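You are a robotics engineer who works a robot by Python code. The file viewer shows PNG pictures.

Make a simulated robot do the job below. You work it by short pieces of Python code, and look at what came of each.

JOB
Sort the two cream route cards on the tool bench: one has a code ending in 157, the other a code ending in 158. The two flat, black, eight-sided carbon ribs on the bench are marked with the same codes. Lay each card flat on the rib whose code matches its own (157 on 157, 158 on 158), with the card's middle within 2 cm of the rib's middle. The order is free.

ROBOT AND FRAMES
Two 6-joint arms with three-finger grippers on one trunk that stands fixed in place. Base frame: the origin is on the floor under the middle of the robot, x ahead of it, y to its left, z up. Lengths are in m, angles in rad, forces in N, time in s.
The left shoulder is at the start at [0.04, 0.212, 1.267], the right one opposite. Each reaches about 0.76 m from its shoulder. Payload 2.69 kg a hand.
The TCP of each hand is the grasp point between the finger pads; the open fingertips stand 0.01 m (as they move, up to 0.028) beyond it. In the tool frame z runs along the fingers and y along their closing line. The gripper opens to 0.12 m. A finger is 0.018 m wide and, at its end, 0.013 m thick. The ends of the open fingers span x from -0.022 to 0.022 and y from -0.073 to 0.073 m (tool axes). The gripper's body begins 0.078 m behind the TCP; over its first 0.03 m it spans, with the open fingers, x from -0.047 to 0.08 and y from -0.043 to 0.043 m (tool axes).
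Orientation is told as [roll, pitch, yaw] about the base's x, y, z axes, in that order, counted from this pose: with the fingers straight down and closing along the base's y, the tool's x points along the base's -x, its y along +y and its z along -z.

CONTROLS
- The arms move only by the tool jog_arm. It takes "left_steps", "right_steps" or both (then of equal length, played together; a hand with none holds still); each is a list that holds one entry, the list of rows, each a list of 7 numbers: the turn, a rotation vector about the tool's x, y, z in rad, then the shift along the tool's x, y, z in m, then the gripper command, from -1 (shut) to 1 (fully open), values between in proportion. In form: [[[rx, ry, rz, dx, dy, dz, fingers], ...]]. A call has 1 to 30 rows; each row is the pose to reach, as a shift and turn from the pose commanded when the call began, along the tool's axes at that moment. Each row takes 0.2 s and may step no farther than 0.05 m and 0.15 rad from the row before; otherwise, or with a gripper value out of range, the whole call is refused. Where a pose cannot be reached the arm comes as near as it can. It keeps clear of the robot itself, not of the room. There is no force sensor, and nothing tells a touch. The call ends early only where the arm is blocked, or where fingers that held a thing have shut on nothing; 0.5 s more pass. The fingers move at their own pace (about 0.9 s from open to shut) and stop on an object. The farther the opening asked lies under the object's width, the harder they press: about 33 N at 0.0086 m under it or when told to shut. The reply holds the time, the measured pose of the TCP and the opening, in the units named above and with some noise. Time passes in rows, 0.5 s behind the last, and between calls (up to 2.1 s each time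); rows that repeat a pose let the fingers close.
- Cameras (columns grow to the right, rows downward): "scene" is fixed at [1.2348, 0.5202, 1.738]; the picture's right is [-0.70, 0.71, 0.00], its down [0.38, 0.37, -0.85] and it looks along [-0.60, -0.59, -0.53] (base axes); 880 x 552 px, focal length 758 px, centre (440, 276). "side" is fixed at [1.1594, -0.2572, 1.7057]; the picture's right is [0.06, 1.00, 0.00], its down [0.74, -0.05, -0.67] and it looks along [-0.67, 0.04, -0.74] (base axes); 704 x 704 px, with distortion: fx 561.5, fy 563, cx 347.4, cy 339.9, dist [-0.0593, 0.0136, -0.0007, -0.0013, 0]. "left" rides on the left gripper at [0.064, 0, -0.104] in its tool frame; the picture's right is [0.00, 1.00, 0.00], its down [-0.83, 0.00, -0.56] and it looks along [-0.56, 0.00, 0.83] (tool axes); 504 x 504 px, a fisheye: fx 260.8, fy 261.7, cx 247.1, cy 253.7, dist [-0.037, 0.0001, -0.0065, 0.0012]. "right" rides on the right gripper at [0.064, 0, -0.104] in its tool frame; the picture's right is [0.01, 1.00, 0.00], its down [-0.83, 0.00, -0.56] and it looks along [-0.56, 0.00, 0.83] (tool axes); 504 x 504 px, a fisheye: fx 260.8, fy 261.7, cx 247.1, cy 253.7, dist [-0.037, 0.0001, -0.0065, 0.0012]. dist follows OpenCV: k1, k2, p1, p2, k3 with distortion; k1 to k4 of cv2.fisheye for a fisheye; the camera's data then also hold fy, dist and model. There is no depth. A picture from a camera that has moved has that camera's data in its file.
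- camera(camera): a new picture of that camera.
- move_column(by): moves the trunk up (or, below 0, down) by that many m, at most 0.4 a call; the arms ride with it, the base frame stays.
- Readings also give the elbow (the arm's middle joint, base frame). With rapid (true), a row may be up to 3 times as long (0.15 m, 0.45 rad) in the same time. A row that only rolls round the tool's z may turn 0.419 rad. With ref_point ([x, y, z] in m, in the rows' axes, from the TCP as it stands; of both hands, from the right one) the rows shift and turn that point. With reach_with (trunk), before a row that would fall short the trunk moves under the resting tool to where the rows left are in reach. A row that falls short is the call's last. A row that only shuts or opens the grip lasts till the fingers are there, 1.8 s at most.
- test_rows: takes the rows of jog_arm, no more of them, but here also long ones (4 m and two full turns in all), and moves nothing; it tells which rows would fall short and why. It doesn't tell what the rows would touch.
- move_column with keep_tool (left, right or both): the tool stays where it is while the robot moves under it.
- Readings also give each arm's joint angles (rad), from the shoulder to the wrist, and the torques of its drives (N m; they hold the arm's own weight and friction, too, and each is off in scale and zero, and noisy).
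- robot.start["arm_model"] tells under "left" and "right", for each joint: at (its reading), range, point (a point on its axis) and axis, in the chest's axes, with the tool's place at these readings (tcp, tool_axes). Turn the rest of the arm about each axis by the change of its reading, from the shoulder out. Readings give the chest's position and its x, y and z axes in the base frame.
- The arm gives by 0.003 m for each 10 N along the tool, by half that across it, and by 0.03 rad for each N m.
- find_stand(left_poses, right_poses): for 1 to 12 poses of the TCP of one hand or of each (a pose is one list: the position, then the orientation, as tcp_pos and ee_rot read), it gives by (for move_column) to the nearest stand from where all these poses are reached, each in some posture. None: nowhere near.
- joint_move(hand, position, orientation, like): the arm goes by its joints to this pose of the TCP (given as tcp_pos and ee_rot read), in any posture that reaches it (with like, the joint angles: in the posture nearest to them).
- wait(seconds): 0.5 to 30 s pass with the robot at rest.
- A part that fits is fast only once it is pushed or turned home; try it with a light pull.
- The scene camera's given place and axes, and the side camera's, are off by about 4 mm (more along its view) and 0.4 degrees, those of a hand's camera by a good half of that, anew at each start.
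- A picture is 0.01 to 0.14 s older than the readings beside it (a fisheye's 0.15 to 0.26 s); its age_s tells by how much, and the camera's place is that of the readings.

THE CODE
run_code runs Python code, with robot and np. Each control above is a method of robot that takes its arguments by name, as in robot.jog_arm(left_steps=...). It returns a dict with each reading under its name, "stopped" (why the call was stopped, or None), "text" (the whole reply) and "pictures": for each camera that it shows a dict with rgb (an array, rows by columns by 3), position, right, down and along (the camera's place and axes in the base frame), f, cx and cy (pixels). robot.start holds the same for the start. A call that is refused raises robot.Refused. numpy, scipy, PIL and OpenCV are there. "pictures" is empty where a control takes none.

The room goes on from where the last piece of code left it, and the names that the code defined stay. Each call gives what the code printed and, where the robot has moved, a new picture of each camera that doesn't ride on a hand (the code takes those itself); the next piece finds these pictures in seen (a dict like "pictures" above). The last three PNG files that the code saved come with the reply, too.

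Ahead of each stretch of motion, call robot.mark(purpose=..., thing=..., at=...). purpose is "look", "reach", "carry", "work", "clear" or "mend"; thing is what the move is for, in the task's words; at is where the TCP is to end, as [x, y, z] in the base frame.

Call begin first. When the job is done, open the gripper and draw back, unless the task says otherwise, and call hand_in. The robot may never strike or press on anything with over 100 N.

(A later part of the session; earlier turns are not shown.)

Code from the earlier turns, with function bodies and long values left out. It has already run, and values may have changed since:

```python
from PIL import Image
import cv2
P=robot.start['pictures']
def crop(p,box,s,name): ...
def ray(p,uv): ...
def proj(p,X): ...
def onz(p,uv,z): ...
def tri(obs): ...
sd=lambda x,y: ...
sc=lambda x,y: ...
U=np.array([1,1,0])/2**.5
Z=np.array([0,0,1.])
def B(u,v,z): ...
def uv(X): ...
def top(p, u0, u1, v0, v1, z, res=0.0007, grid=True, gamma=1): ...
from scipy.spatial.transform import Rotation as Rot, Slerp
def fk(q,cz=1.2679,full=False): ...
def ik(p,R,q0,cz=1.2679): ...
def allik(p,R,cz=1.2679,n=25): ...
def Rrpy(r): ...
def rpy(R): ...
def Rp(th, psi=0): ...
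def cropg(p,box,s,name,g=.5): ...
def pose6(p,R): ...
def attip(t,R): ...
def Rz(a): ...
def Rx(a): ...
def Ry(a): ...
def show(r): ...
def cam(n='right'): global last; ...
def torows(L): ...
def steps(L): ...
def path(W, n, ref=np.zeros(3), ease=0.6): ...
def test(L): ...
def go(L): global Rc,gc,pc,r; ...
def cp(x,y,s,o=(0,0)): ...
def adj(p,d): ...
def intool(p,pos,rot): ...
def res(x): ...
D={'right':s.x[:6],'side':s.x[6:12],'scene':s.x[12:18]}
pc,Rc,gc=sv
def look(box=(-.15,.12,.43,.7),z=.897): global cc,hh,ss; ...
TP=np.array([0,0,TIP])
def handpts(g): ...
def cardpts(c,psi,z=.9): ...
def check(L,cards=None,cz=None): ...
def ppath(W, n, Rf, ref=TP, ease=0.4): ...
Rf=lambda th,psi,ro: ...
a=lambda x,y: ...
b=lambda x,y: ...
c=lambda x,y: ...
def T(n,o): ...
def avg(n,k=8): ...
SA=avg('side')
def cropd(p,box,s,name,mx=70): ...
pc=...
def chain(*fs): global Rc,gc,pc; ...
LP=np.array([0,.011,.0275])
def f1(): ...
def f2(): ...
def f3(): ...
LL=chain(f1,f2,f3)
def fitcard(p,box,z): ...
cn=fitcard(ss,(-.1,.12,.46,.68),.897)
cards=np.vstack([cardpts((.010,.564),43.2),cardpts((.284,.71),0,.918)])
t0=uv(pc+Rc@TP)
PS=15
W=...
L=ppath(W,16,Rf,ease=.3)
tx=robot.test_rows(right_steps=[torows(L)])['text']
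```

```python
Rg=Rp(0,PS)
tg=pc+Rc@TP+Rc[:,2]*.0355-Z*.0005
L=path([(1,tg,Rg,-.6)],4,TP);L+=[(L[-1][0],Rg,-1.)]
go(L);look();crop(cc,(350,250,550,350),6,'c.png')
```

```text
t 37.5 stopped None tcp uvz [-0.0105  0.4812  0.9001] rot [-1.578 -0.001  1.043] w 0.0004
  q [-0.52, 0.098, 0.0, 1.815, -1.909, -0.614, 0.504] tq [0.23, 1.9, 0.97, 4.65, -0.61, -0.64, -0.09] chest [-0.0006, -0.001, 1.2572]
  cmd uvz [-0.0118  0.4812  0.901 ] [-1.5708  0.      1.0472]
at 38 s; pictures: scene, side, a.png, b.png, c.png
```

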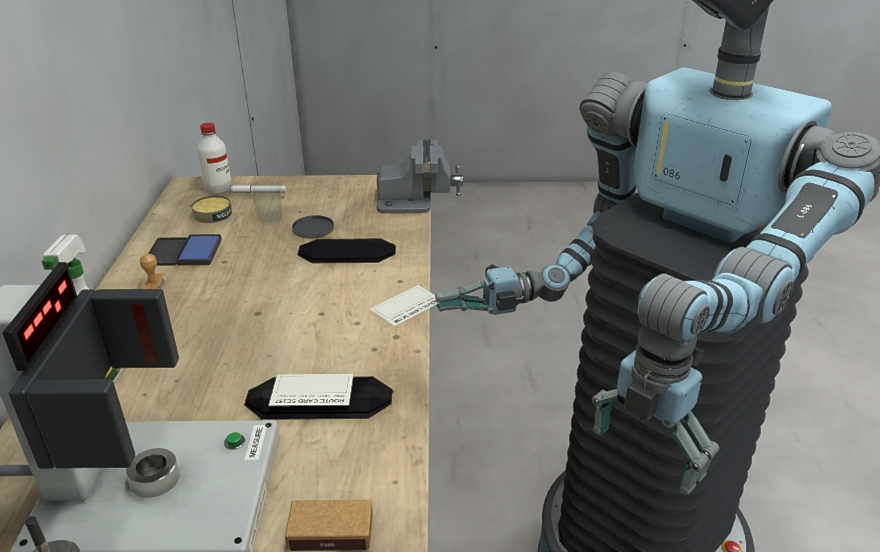

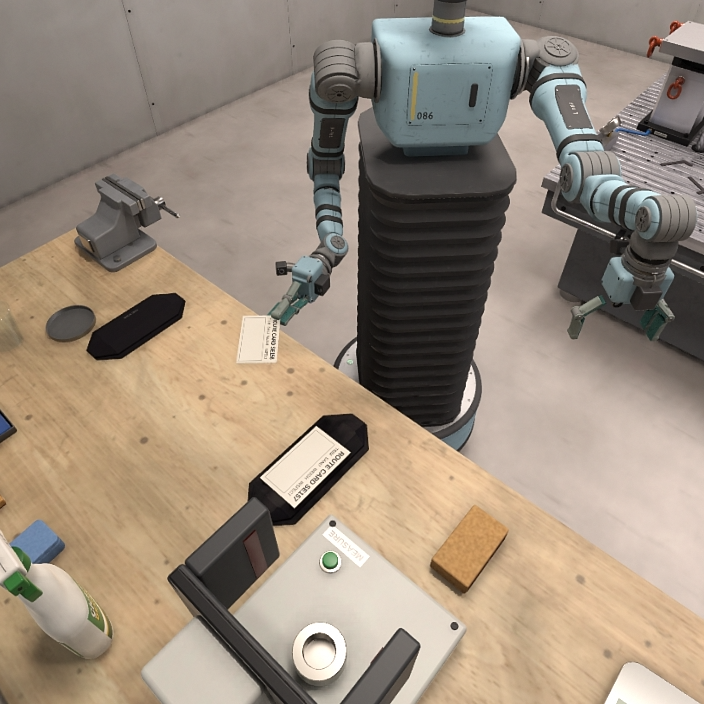

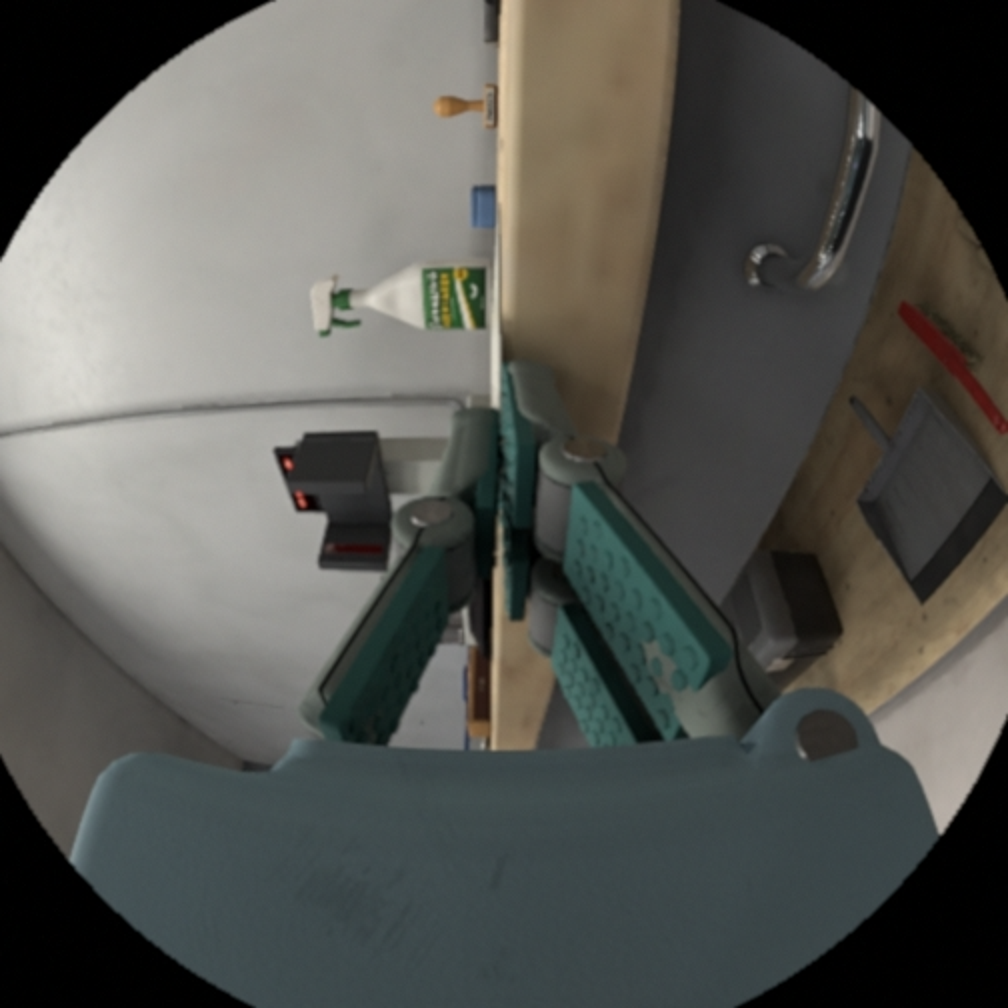

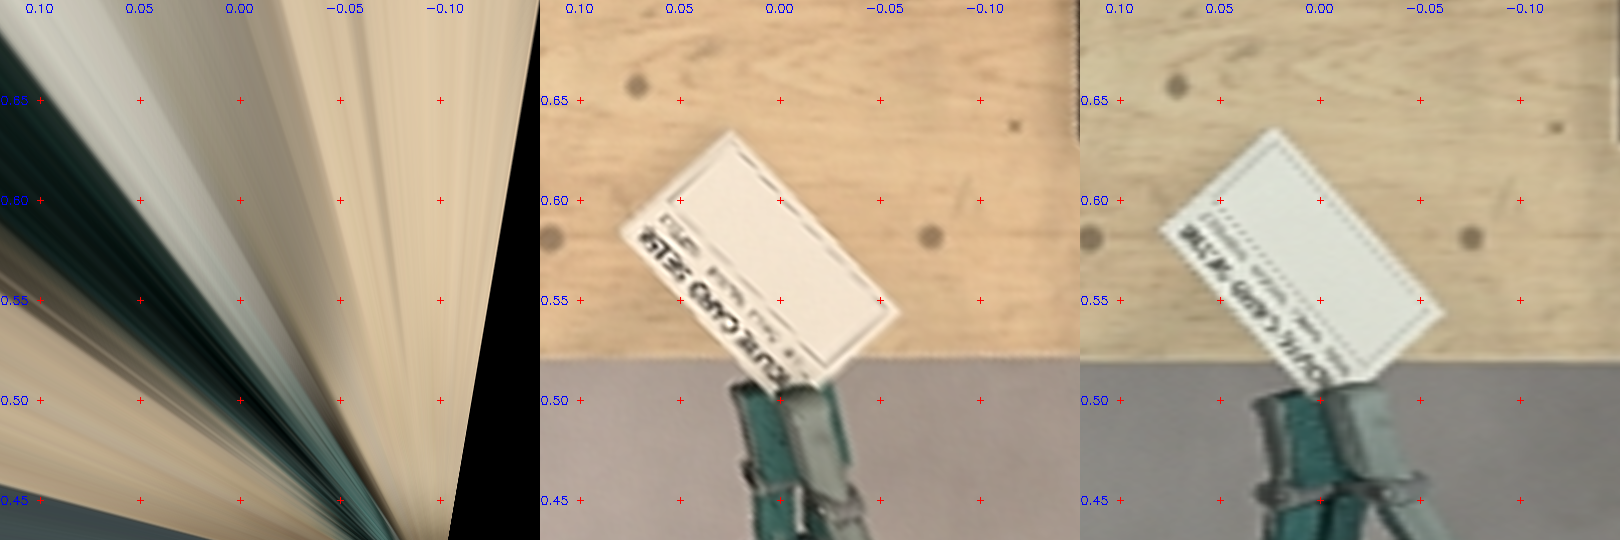

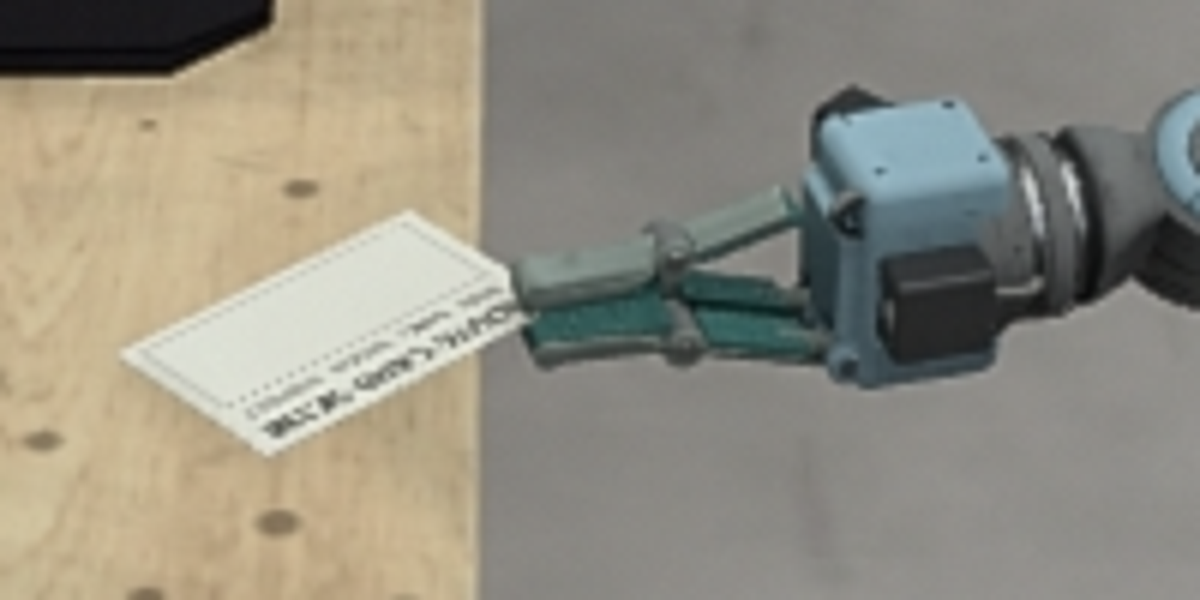

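```python
K=np.array([-.0025,0,.012])
Rk=lambda al,psi:Rot.from_rotvec(U*np.radians(al)).as_matrix()@Rp(0,psi)
t0=uv(pc+Rc@K);print(t0)
W=[(0,*t0,-1,0,PS),(.22,t0[0]-.004,t0[1]+.001,.94,-1,2,13),(.6,-.075,.565,.972,-1,10,-9),(1,-.155,.6395,.965,-1,17,PS-43.2)]
L=ppath(W,13,Rk,K,ease=.4);check(L);tx=robot.test_rows(right_steps=[torows(L)])['text'];print(tx,steps(L))
if tx.startswith('every') and steps(L)[1]<.15:
    robot.mark(purpose='carry',thing='route card 158',at=[float(x) for x in L[-1][0]-Z*.012])
    go(L);look((-.33,-.06,.56,.85),.915);crop(cc,(280,200,460,300),6,'c.png')
```

```text
[-0.0063  0.4921  0.901 ]
[-0.005  0.506  0.912] g-1.00 bench 0.003 cards 0.000 [-0.54  0.11  0.    1.89 -1.81 -0.6   0.4 ] 0.0
[-0.007  0.507  0.924] g-1.00 bench 0.012 cards 0.000 [-0.55  0.11  0.    1.96 -1.7  -0.59  0.28] 0.0
[-0.009  0.507  0.936] g-1.00 bench 0.023 cards 0.000 [-0.56  0.11  0.    2.03 -1.58 -0.6   0.15] 0.0
[-0.014  0.51   0.946] g-1.00 bench 0.033 cards 0.000 [-0.56  0.12  0.    2.09 -1.45 -0.64  0.02] 0.0
[-0.027  0.524  0.956] g-1.00 bench 0.042 cards 0.000 [-0.52  0.14  0.    2.14 -1.28 -0.75 -0.14] 0.0
[-0.047  0.545  0.964] g-1.00 bench 0.051 cards 0.000 [-0.46  0.2   0.    2.17 -1.13 -0.92 -0.26] 0.0
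[-0.068  0.567  0.969] g-1.00 bench 0.055 cards 0.000 [-0.38  0.27  0.    2.17 -1.03 -1.1  -0.33] 0.0
[-0.087  0.585  0.97 ] g-1.00 bench 0.049 cards 0.000 [-0.31  0.34  0.    2.14 -0.95 -1.23 -0.35] 0.0
[-0.105  0.601  0.969] g-1.00 bench 0.043 cards 0.000 [-0.26  0.4   0.    2.1  -0.89 -1.33 -0.36] 0.0
[-0.122  0.616  0.968] g-1.00 bench 0.042 cards 0.000 [-0.21  0.46  0.    2.05 -0.83 -1.41 -0.35] 0.0
[-0.138  0.629  0.966] g-1.00 bench 0.041 cards 0.000 [-0.17  0.51  0.    2.   -0.78 -1.46 -0.34] 0.0
[-0.152  0.641  0.964] g-1.00 bench 0.039 cards 0.000 [-0.14  0.55  0.    1.94 -0.74 -1.5  -0.33] 0.0
[-0.164  0.65   0.962] g-1.00 bench 0.036 cards 0.000 [-0.11  0.58  0.    1.89 -0.71 -1.52 -0.32] 0.0
every row is in reach [0.0296 0.1189]
t 40.6 stopped None tcp uvz [-0.1512  0.6273  0.9688] rot [-1.305  0.14   0.31 ] w 0.0004
  q [-0.108, 0.578, 0.0, 1.887, -0.716, -1.515, -0.321] tq [5.28, 7.89, 0.93, 3.76, -1.39, 0.25, -0.14] chest [-0.0002, -0.0014, 1.2572]
  cmd uvz [-0.1515  0.6283  0.9684] [-1.3076  0.1386  0.3116]
at 41 s; pictures: scene, side, a.png, b.png, c.png
```

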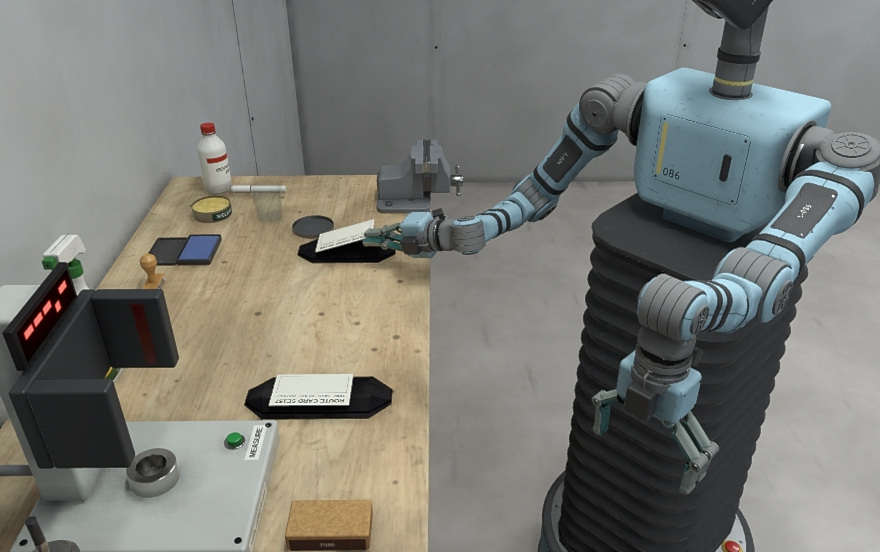

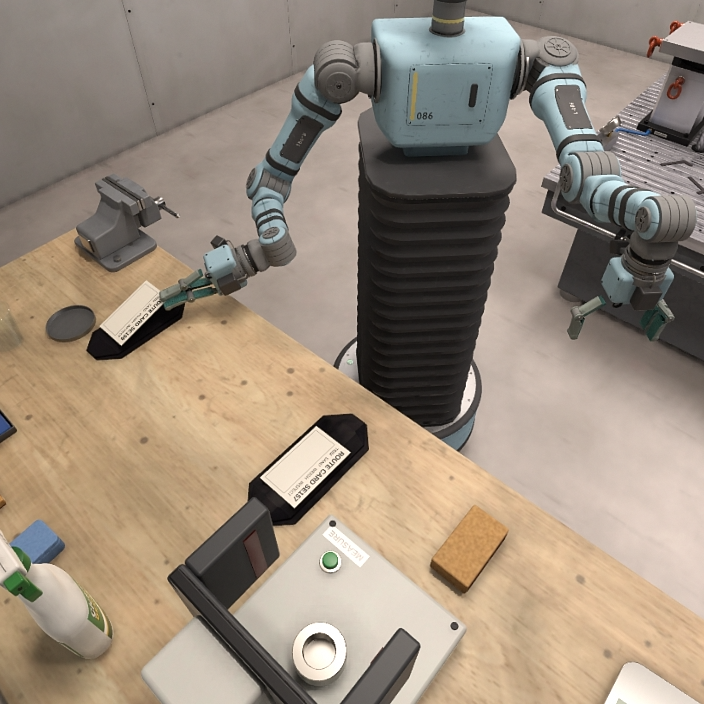

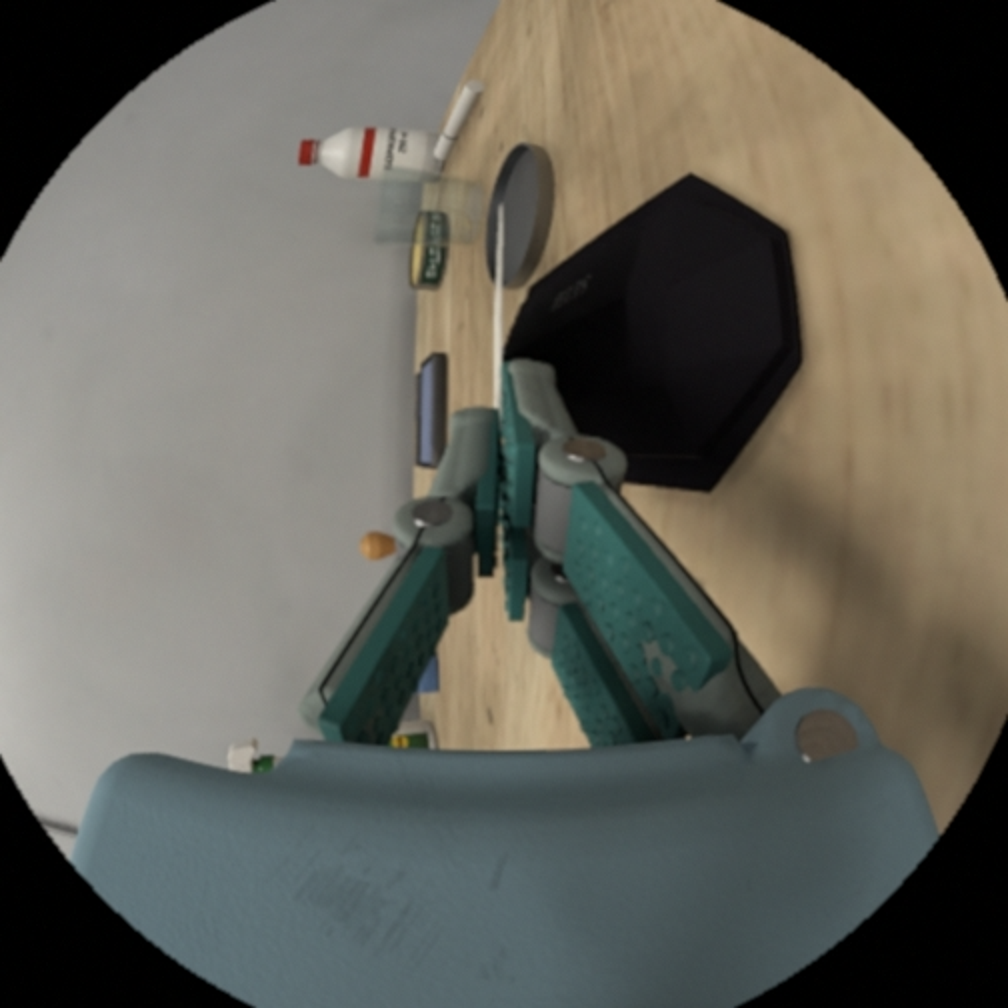

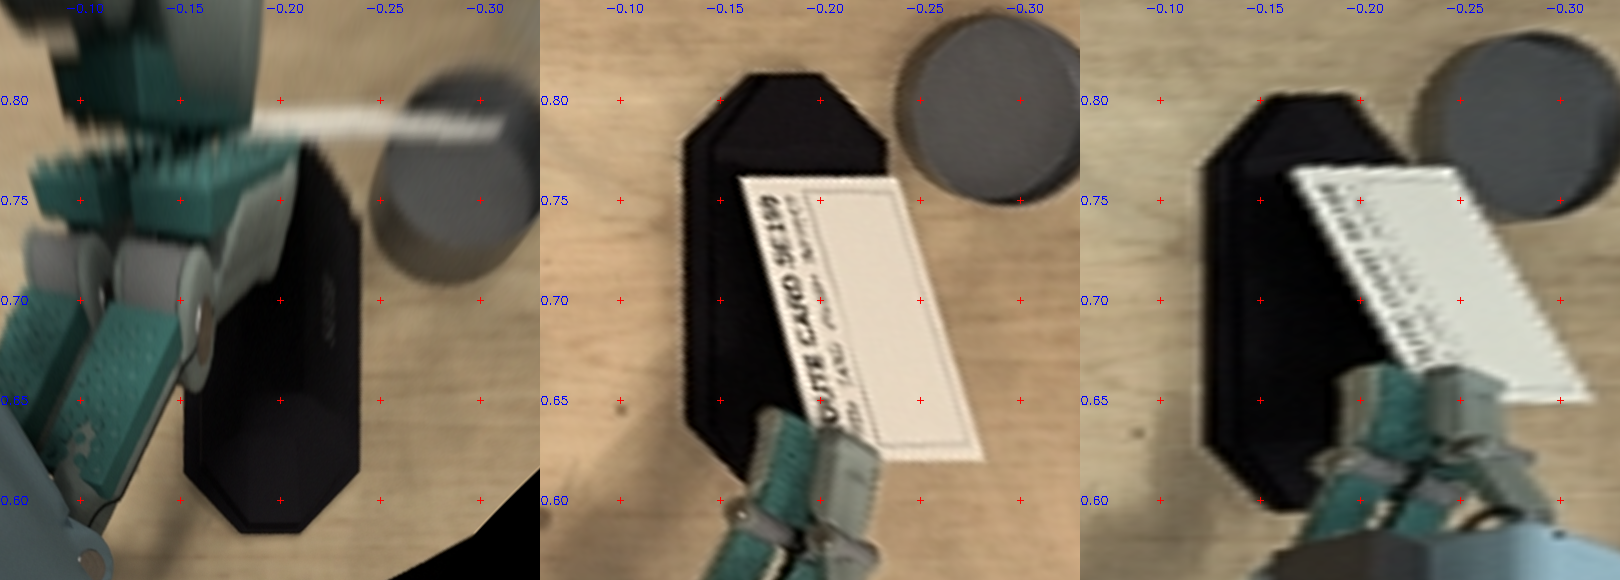

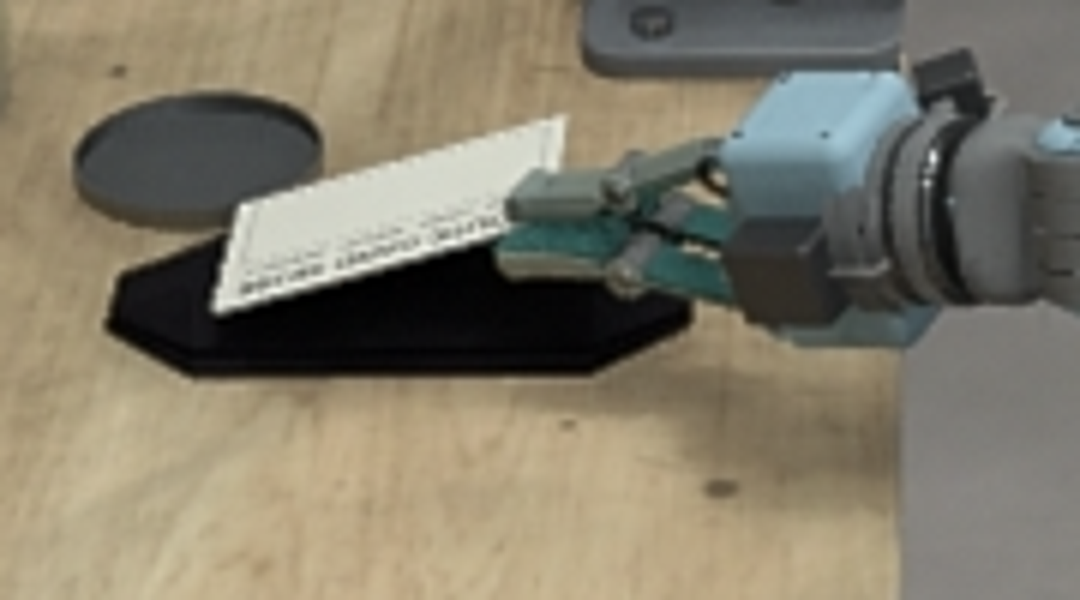

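```python
def fromtop(p,x,y,box=(-.33,-.06,.56,.85),z=.915): return proj(p,B(box[1]-(x%540)*.0005,box[3]-y*.0005,z))
for n,s_,c_ in(('far-left',(739,177),(1290,168)),('far-right',(897,177),(1452,167)),('near-right',(985,461),(1594,403))):
    T(n,[(ss,fromtop(ss,*s_)),(cc,fromtop(cc,*c_))])
HA=avg('right',10)
cropd(HA,(240,70,420,260),6,'a.png',45)
o=dict(HA);o['rgb']=np.clip(HA['rgb']*255/50,0,255).astype(np.uint8);o2=dict(SA);o2['rgb']=np.clip((SA['rgb']-12)*255/25,0,255).astype(np.uint8)
Image.fromarray(np.hstack([top(p,-.28,-.12,.57,.83,.914,.0003) for p in(o,o2)])).save('b.png')
```

```text
far-left [-0.1522  0.7637  0.9224] [array([-0. , -0.1]), array([-0.,  0.])]
far-right [-0.2294  0.7638  0.9237] [array([-0. , -0.2]), array([-0.1,  0.2])]
near-right [-0.2309  0.6409  0.96  ] [array([-0. , -0.3]), array([-0.1,  0.2])]
at 41 s; pictures: a.png, b.png
```

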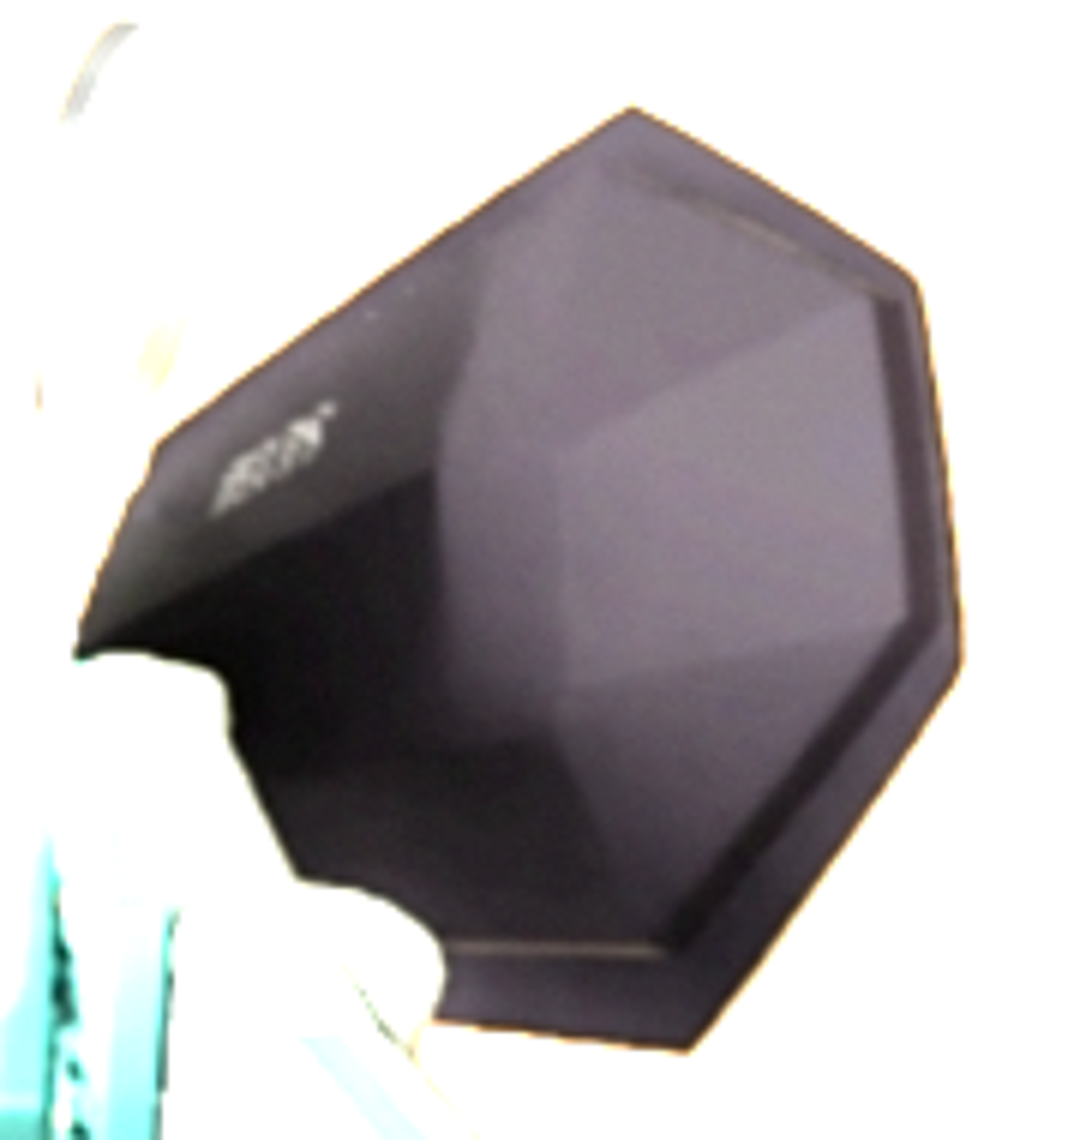

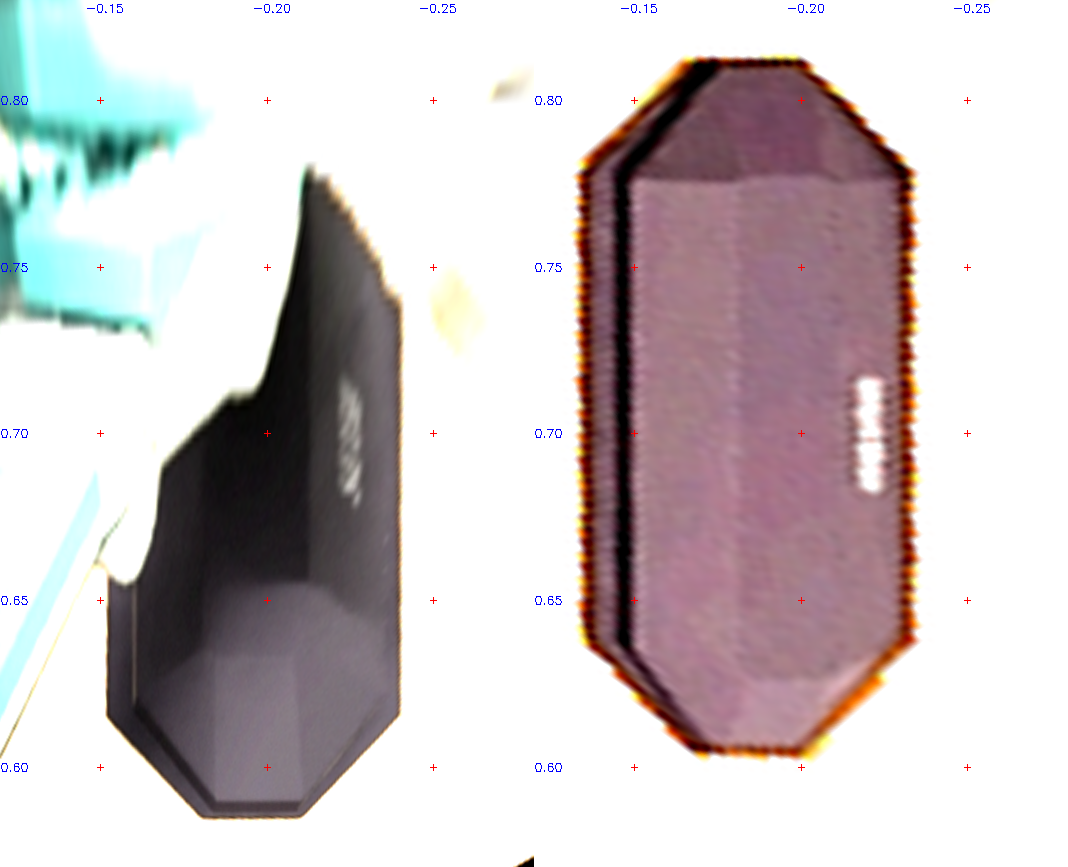

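```python
KO=np.array([-.0025,.012,.0135]);ps=PS-43.2
def f1(): return path([(1,B(-.1565,.638,.9575),Rk(17,ps),-1)],2,K)
def f2(): return [(pc,Rc,-.6)]
def f3():
    t=uv(pc+Rc@KO);print('corner on pad',t)
    return ppath([(0,*t,-.6,17,ps),(1,-.1565,.632,.9375,-.6,45,ps)],5,Rk,KO,ease=.3)
def f4(): return [(B(-.1565,v,z)-Rc@KO,Rc,-.6) for v,z in((.615,.9365),(.596,.9385))]
LL=chain(f1,f2,f3,f4);check(LL)
def ribz(X):
    du=np.abs(X[:,0]+.197);dv=np.abs(X[:,1]-.702)
    return np.maximum(.8995,.918-np.maximum(np.maximum(du-.016,0)*.016/.032,np.maximum(dv-.073,0)*.014/.033))
for p,R,g in LL:
    w=(g+1)*.03;F=np.array([(x,w+y,z) for x in np.linspace(-.022,.022,12) for y,z in((0,.028),(.013,.028),(.013,.01),(.019,-.02))])
    X=uv(p+F@R.T);print(round((X[:,2]-ribz(X)).min(),4),end=' ')
test(LL)
```

```text
corner on pad [-0.1572  0.6358  0.9456]
[-0.165  0.649  0.958] g-1.00 bench 0.033 cards 0.000 [-0.11  0.58  0.    1.88 -0.72 -1.51 -0.31] 0.0
[-0.165  0.649  0.954] g-1.00 bench 0.029 cards 0.000 [-0.12  0.57  0.    1.87 -0.73 -1.5  -0.3 ] 0.0
[-0.165  0.649  0.954] g-0.60 bench 0.027 cards 0.000 [-0.12  0.57  0.    1.87 -0.73 -1.5  -0.3 ] 0.0
[-0.165  0.649  0.952] g-0.60 bench 0.024 cards 0.000 [-0.1   0.61  0.    1.89 -0.62 -1.55 -0.37] 0.0
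[-0.165  0.649  0.949] g-0.60 bench 0.021 cards 0.000 [-0.07  0.65  0.    1.91 -0.48 -1.63 -0.44] 0.0
[-0.165  0.648  0.945] g-0.60 bench 0.018 cards 0.000 [-0.03  0.7   0.    1.91 -0.35 -1.7  -0.51] 0.0
[-0.165  0.648  0.942] g-0.60 bench 0.015 cards 0.000 [ 0.02  0.73  0.    1.89 -0.23 -1.76 -0.57] 0.0
[-0.165  0.647  0.939] g-0.60 bench 0.013 cards 0.000 [ 0.06  0.76  0.    1.87 -0.14 -1.8  -0.62] 0.0
[-0.165  0.63   0.938] g-0.60 bench 0.012 cards 0.000 [ 0.02  0.75  0.    1.94 -0.14 -1.84 -0.59] 0.0
[-0.165  0.611  0.94 ] g-0.60 bench 0.014 cards 0.000 [-0.03  0.75  0.    2.02 -0.15 -1.89 -0.57] 0.0
0.0295 0.0258 0.0143 0.013 0.0116 0.0103 0.0092 0.0083 0.0086 0.0123 max step [0.0191 0.1118]
every row is in reach
at 41 s; pictures: scene, side
```

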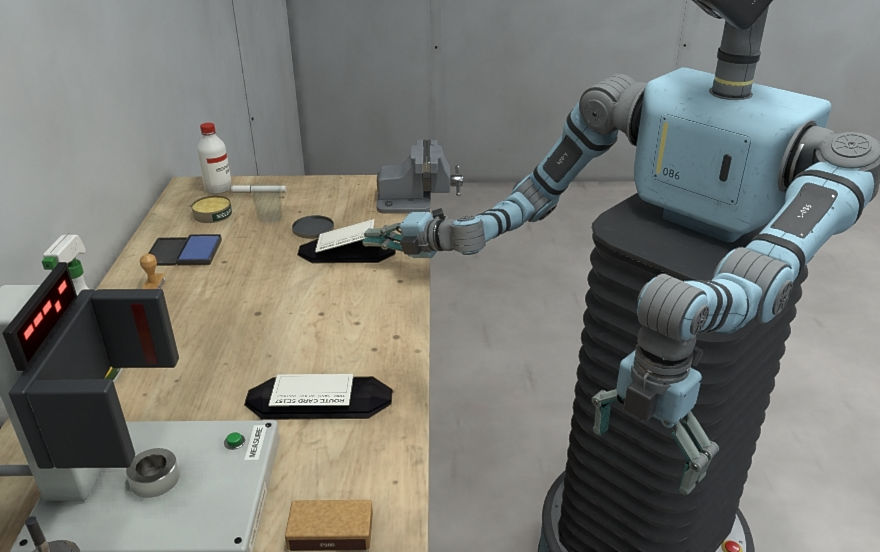

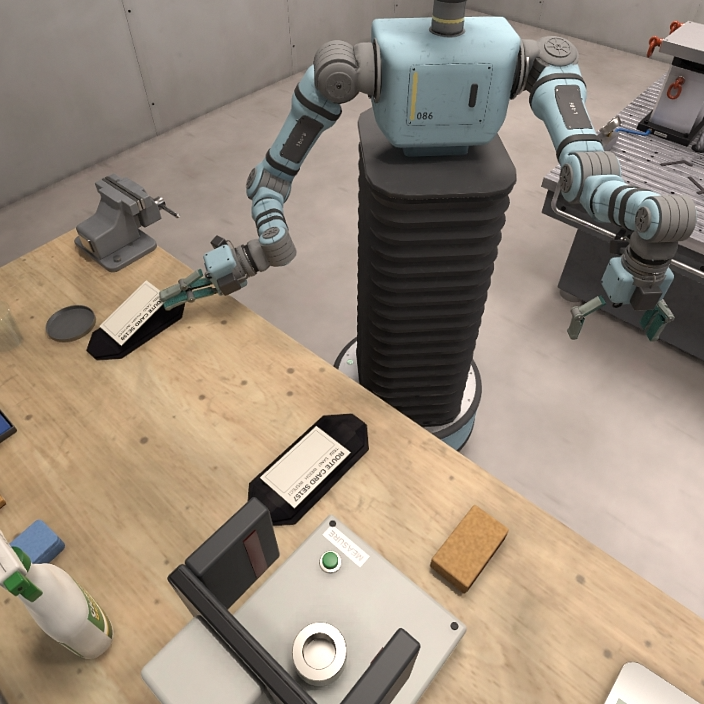

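```python
def f3():
    t=uv(pc+Rc@KO)
    return ppath([(0,*t,-.6,17,ps),(.5,-.1565,.634,.9365,-.6,30,ps),(1,-.1565,.633,.933,-.6,43,ps)],5,Rk,KO,ease=.3)
def f4(): return [(B(-.1565,v,z)-Rc@KO,Rc,-.6) for v,z in((.616,.932),(.597,.934))]
LL=chain(f1,f2,f3,f4);print(steps(LL))
go(LL[:2])
robot.mark(purpose='clear',thing='route card 158',at=[float(x) for x in LL[-1][0]])
go(LL[2:])
look((-.33,-.06,.56,.85),.916);crop(cc,(280,200,460,300),6,'c.png')
```

```text
[0.0191 0.1038]
t 41.4 stopped None tcp uvz [-0.1525  0.6276  0.9587] rot [-1.312  0.138  0.309] w 0.0004
  q [-0.117, 0.565, 0.0, 1.864, -0.733, -1.494, -0.298] tq [5.35, 7.28, 0.97, 3.9, -1.37, 0.19, -0.14] chest [-0.0006, -0.0012, 1.2572]
  cmd uvz [-0.153   0.6268  0.9609] [-1.3076  0.1386  0.3116]
t 43.7 stopped None tcp uvz [-0.1531  0.5956  0.9499] rot [-0.883  0.328  0.413] w 0.0244
  q [-0.056, 0.731, 0.0, 2.018, -0.202, -1.85, -0.552] tq [5.7, 7.99, 0.8, 3.35, -1.21, 0.09, -0.19] chest [-0.0008, -0.0011, 1.2572]
  cmd uvz [-0.1523  0.5956  0.9517] [-0.8829  0.3281  0.4117]
at 44 s; pictures: scene, side, a.png, b.png, c.png
```

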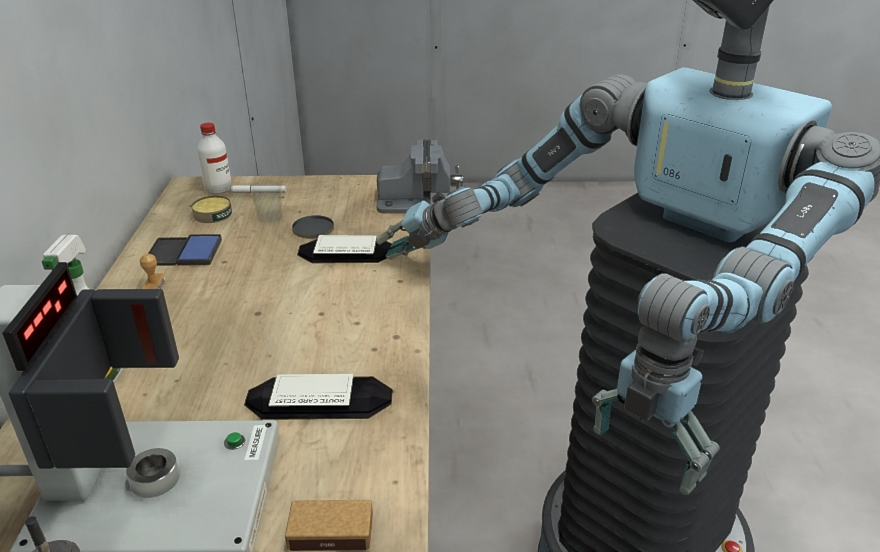

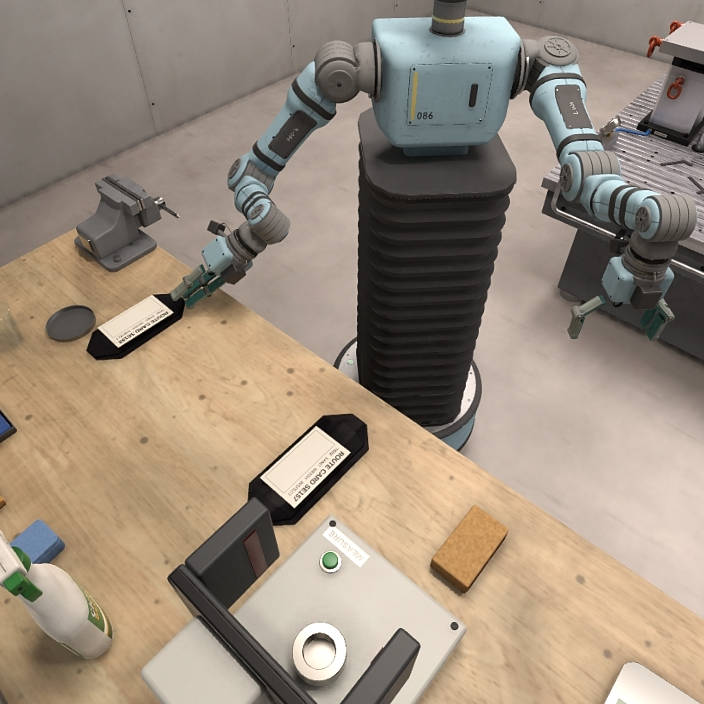

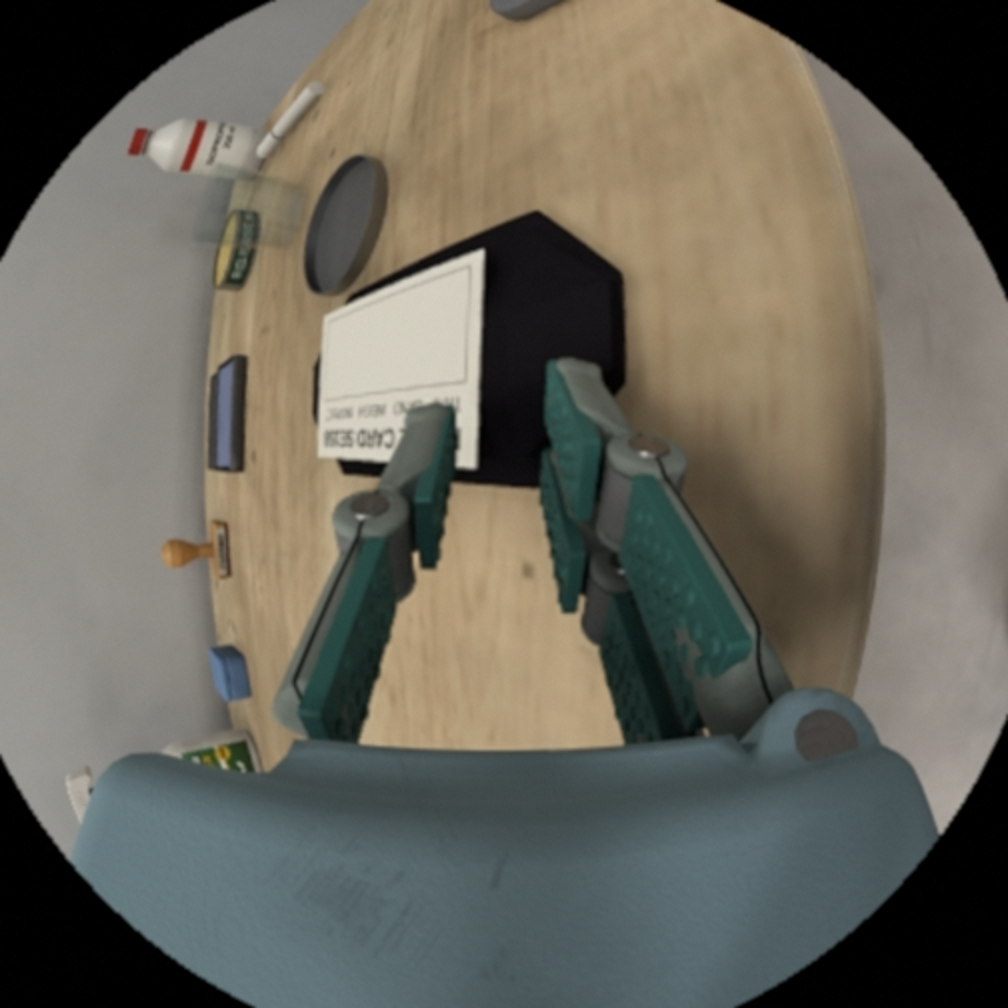

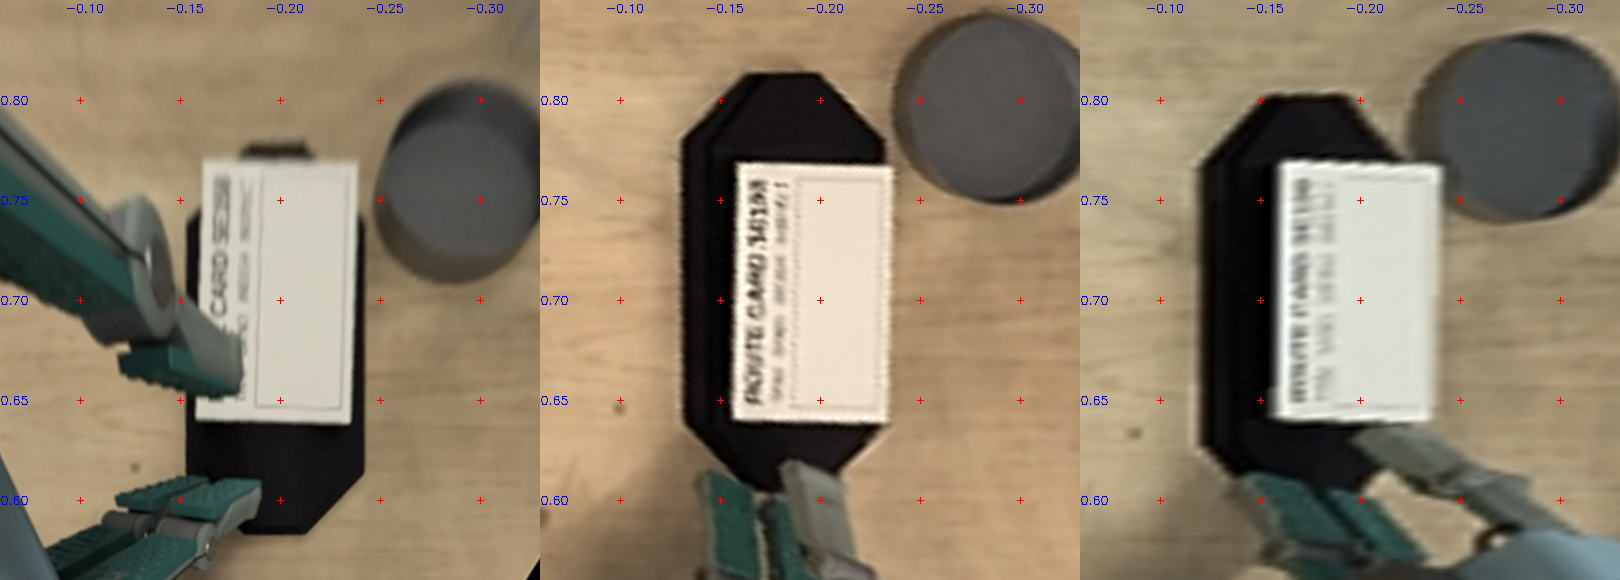

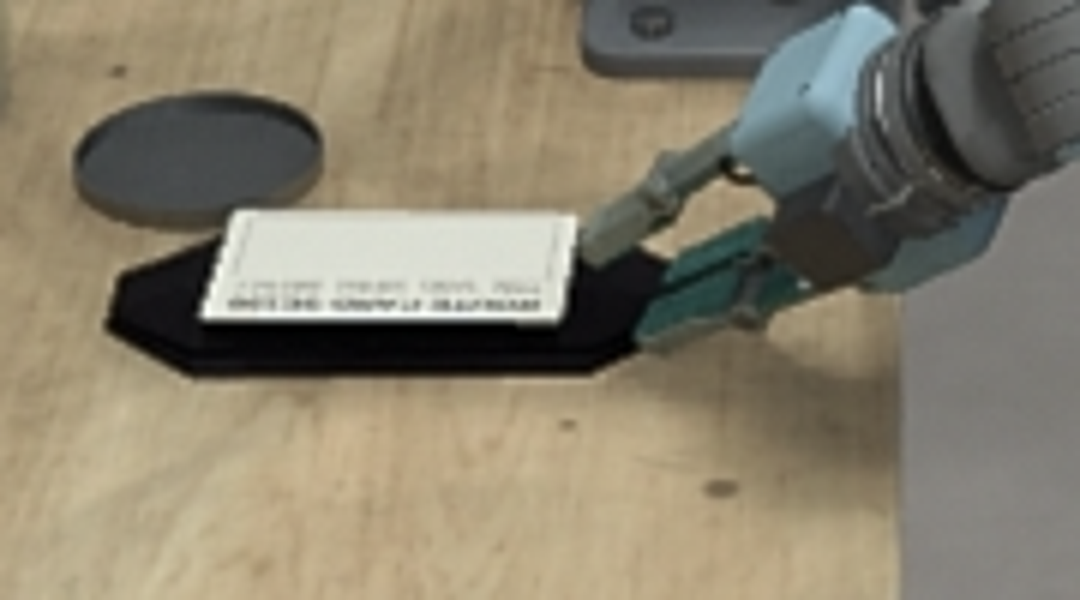

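```python
t=uv(pc)
L=ppath([(0,*t,-.6,43,ps),(.35,t[0]+.003,t[1]-.022,t[2]+.035,-.5,41,ps+4),(1,t[0]+.01,t[1]-.065,t[2]+.075,1,35,ps+13)],7,Rk,np.zeros(3),ease=.4)
check(L);tx=robot.test_rows(right_steps=[torows(L)])['text'];print(tx,steps(L))
if tx.startswith('every'):
    robot.mark(purpose='clear',thing='route card 158',at=[float(x) for x in L[-1][0]]);go(L)
ss=adj(cam('side'),D['side']);cc=adj(cam('scene'),D['scene'])
Image.fromarray(top(ss,-.4,.45,.48,.9,.916,.0007,gamma=.8)).save('a.png')
d=np.abs(ss['rgb'].astype(float)-P['side']['rgb']).mean(2);Image.fromarray(np.clip(d*4,0,255).astype(np.uint8)).save('b.png')
for n,box,z,mid in(('157',(.22,.35,.6,.8),.917,(.283,.701)),('158',(-.245,-.14,.62,.79),.916,(-.2005,.702))):
    cn=fitcard(ss,box,z);print(n,cn.mean(0),np.linalg.norm(np.diff(cn,axis=0),axis=1),'off',np.linalg.norm(cn.mean(0)-mid))
```

```text
[-0.163  0.606  0.948] g-0.59 bench 0.021 cards 0.000 [-0.07  0.77  0.    2.09 -0.17 -1.89 -0.53] 0.0
[-0.161  0.598  0.963] g-0.54 bench 0.035 cards 0.000 [-0.11  0.82  0.    2.18 -0.11 -1.93 -0.48] 0.0
[-0.159  0.588  0.976] g-0.45 bench 0.047 cards 0.000 [-0.15  0.89  0.    2.27 -0.06 -1.96 -0.4 ] 0.0
[-0.156  0.577  0.989] g-0.20 bench 0.054 cards 0.000 [-0.2   0.97  0.    2.36 -0.   -1.98 -0.31] 0.0
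[-0.154  0.567  1.   ] g0.19 bench 0.056 cards 0.000 [-0.27  1.04  0.    2.44  0.04 -1.98 -0.2 ] 0.0
[-0.151  0.558  1.007] g0.63 bench 0.053 cards 0.000 [-0.33  1.11  0.    2.51  0.05 -1.98 -0.11] 0.0
[-0.149  0.551  1.012] g1.00 bench 0.048 cards 0.000 [-0.34  1.1   0.    2.51  0.01 -1.96 -0.12] 0.0104
right hand would fall short: row 7 (row 7: joint 3, 5 at its end (1 is at the shoulder); short by 0.009 m and 0.035 rad; the last pose is in reach with the trunk moved by 0.05 m; with reach_with the robot looks for a place from which the rows are in reach) [0.0172 0.0474]
157 [0.2838 0.7103] [0.0761 0.1276 0.0761] off 0.009337561394810987
158 [-0.1966  0.7037] [0.1273 0.0769 0.1273] off 0.0042592929841843725
at 44 s; pictures: scene, side, a.png, b.png
```

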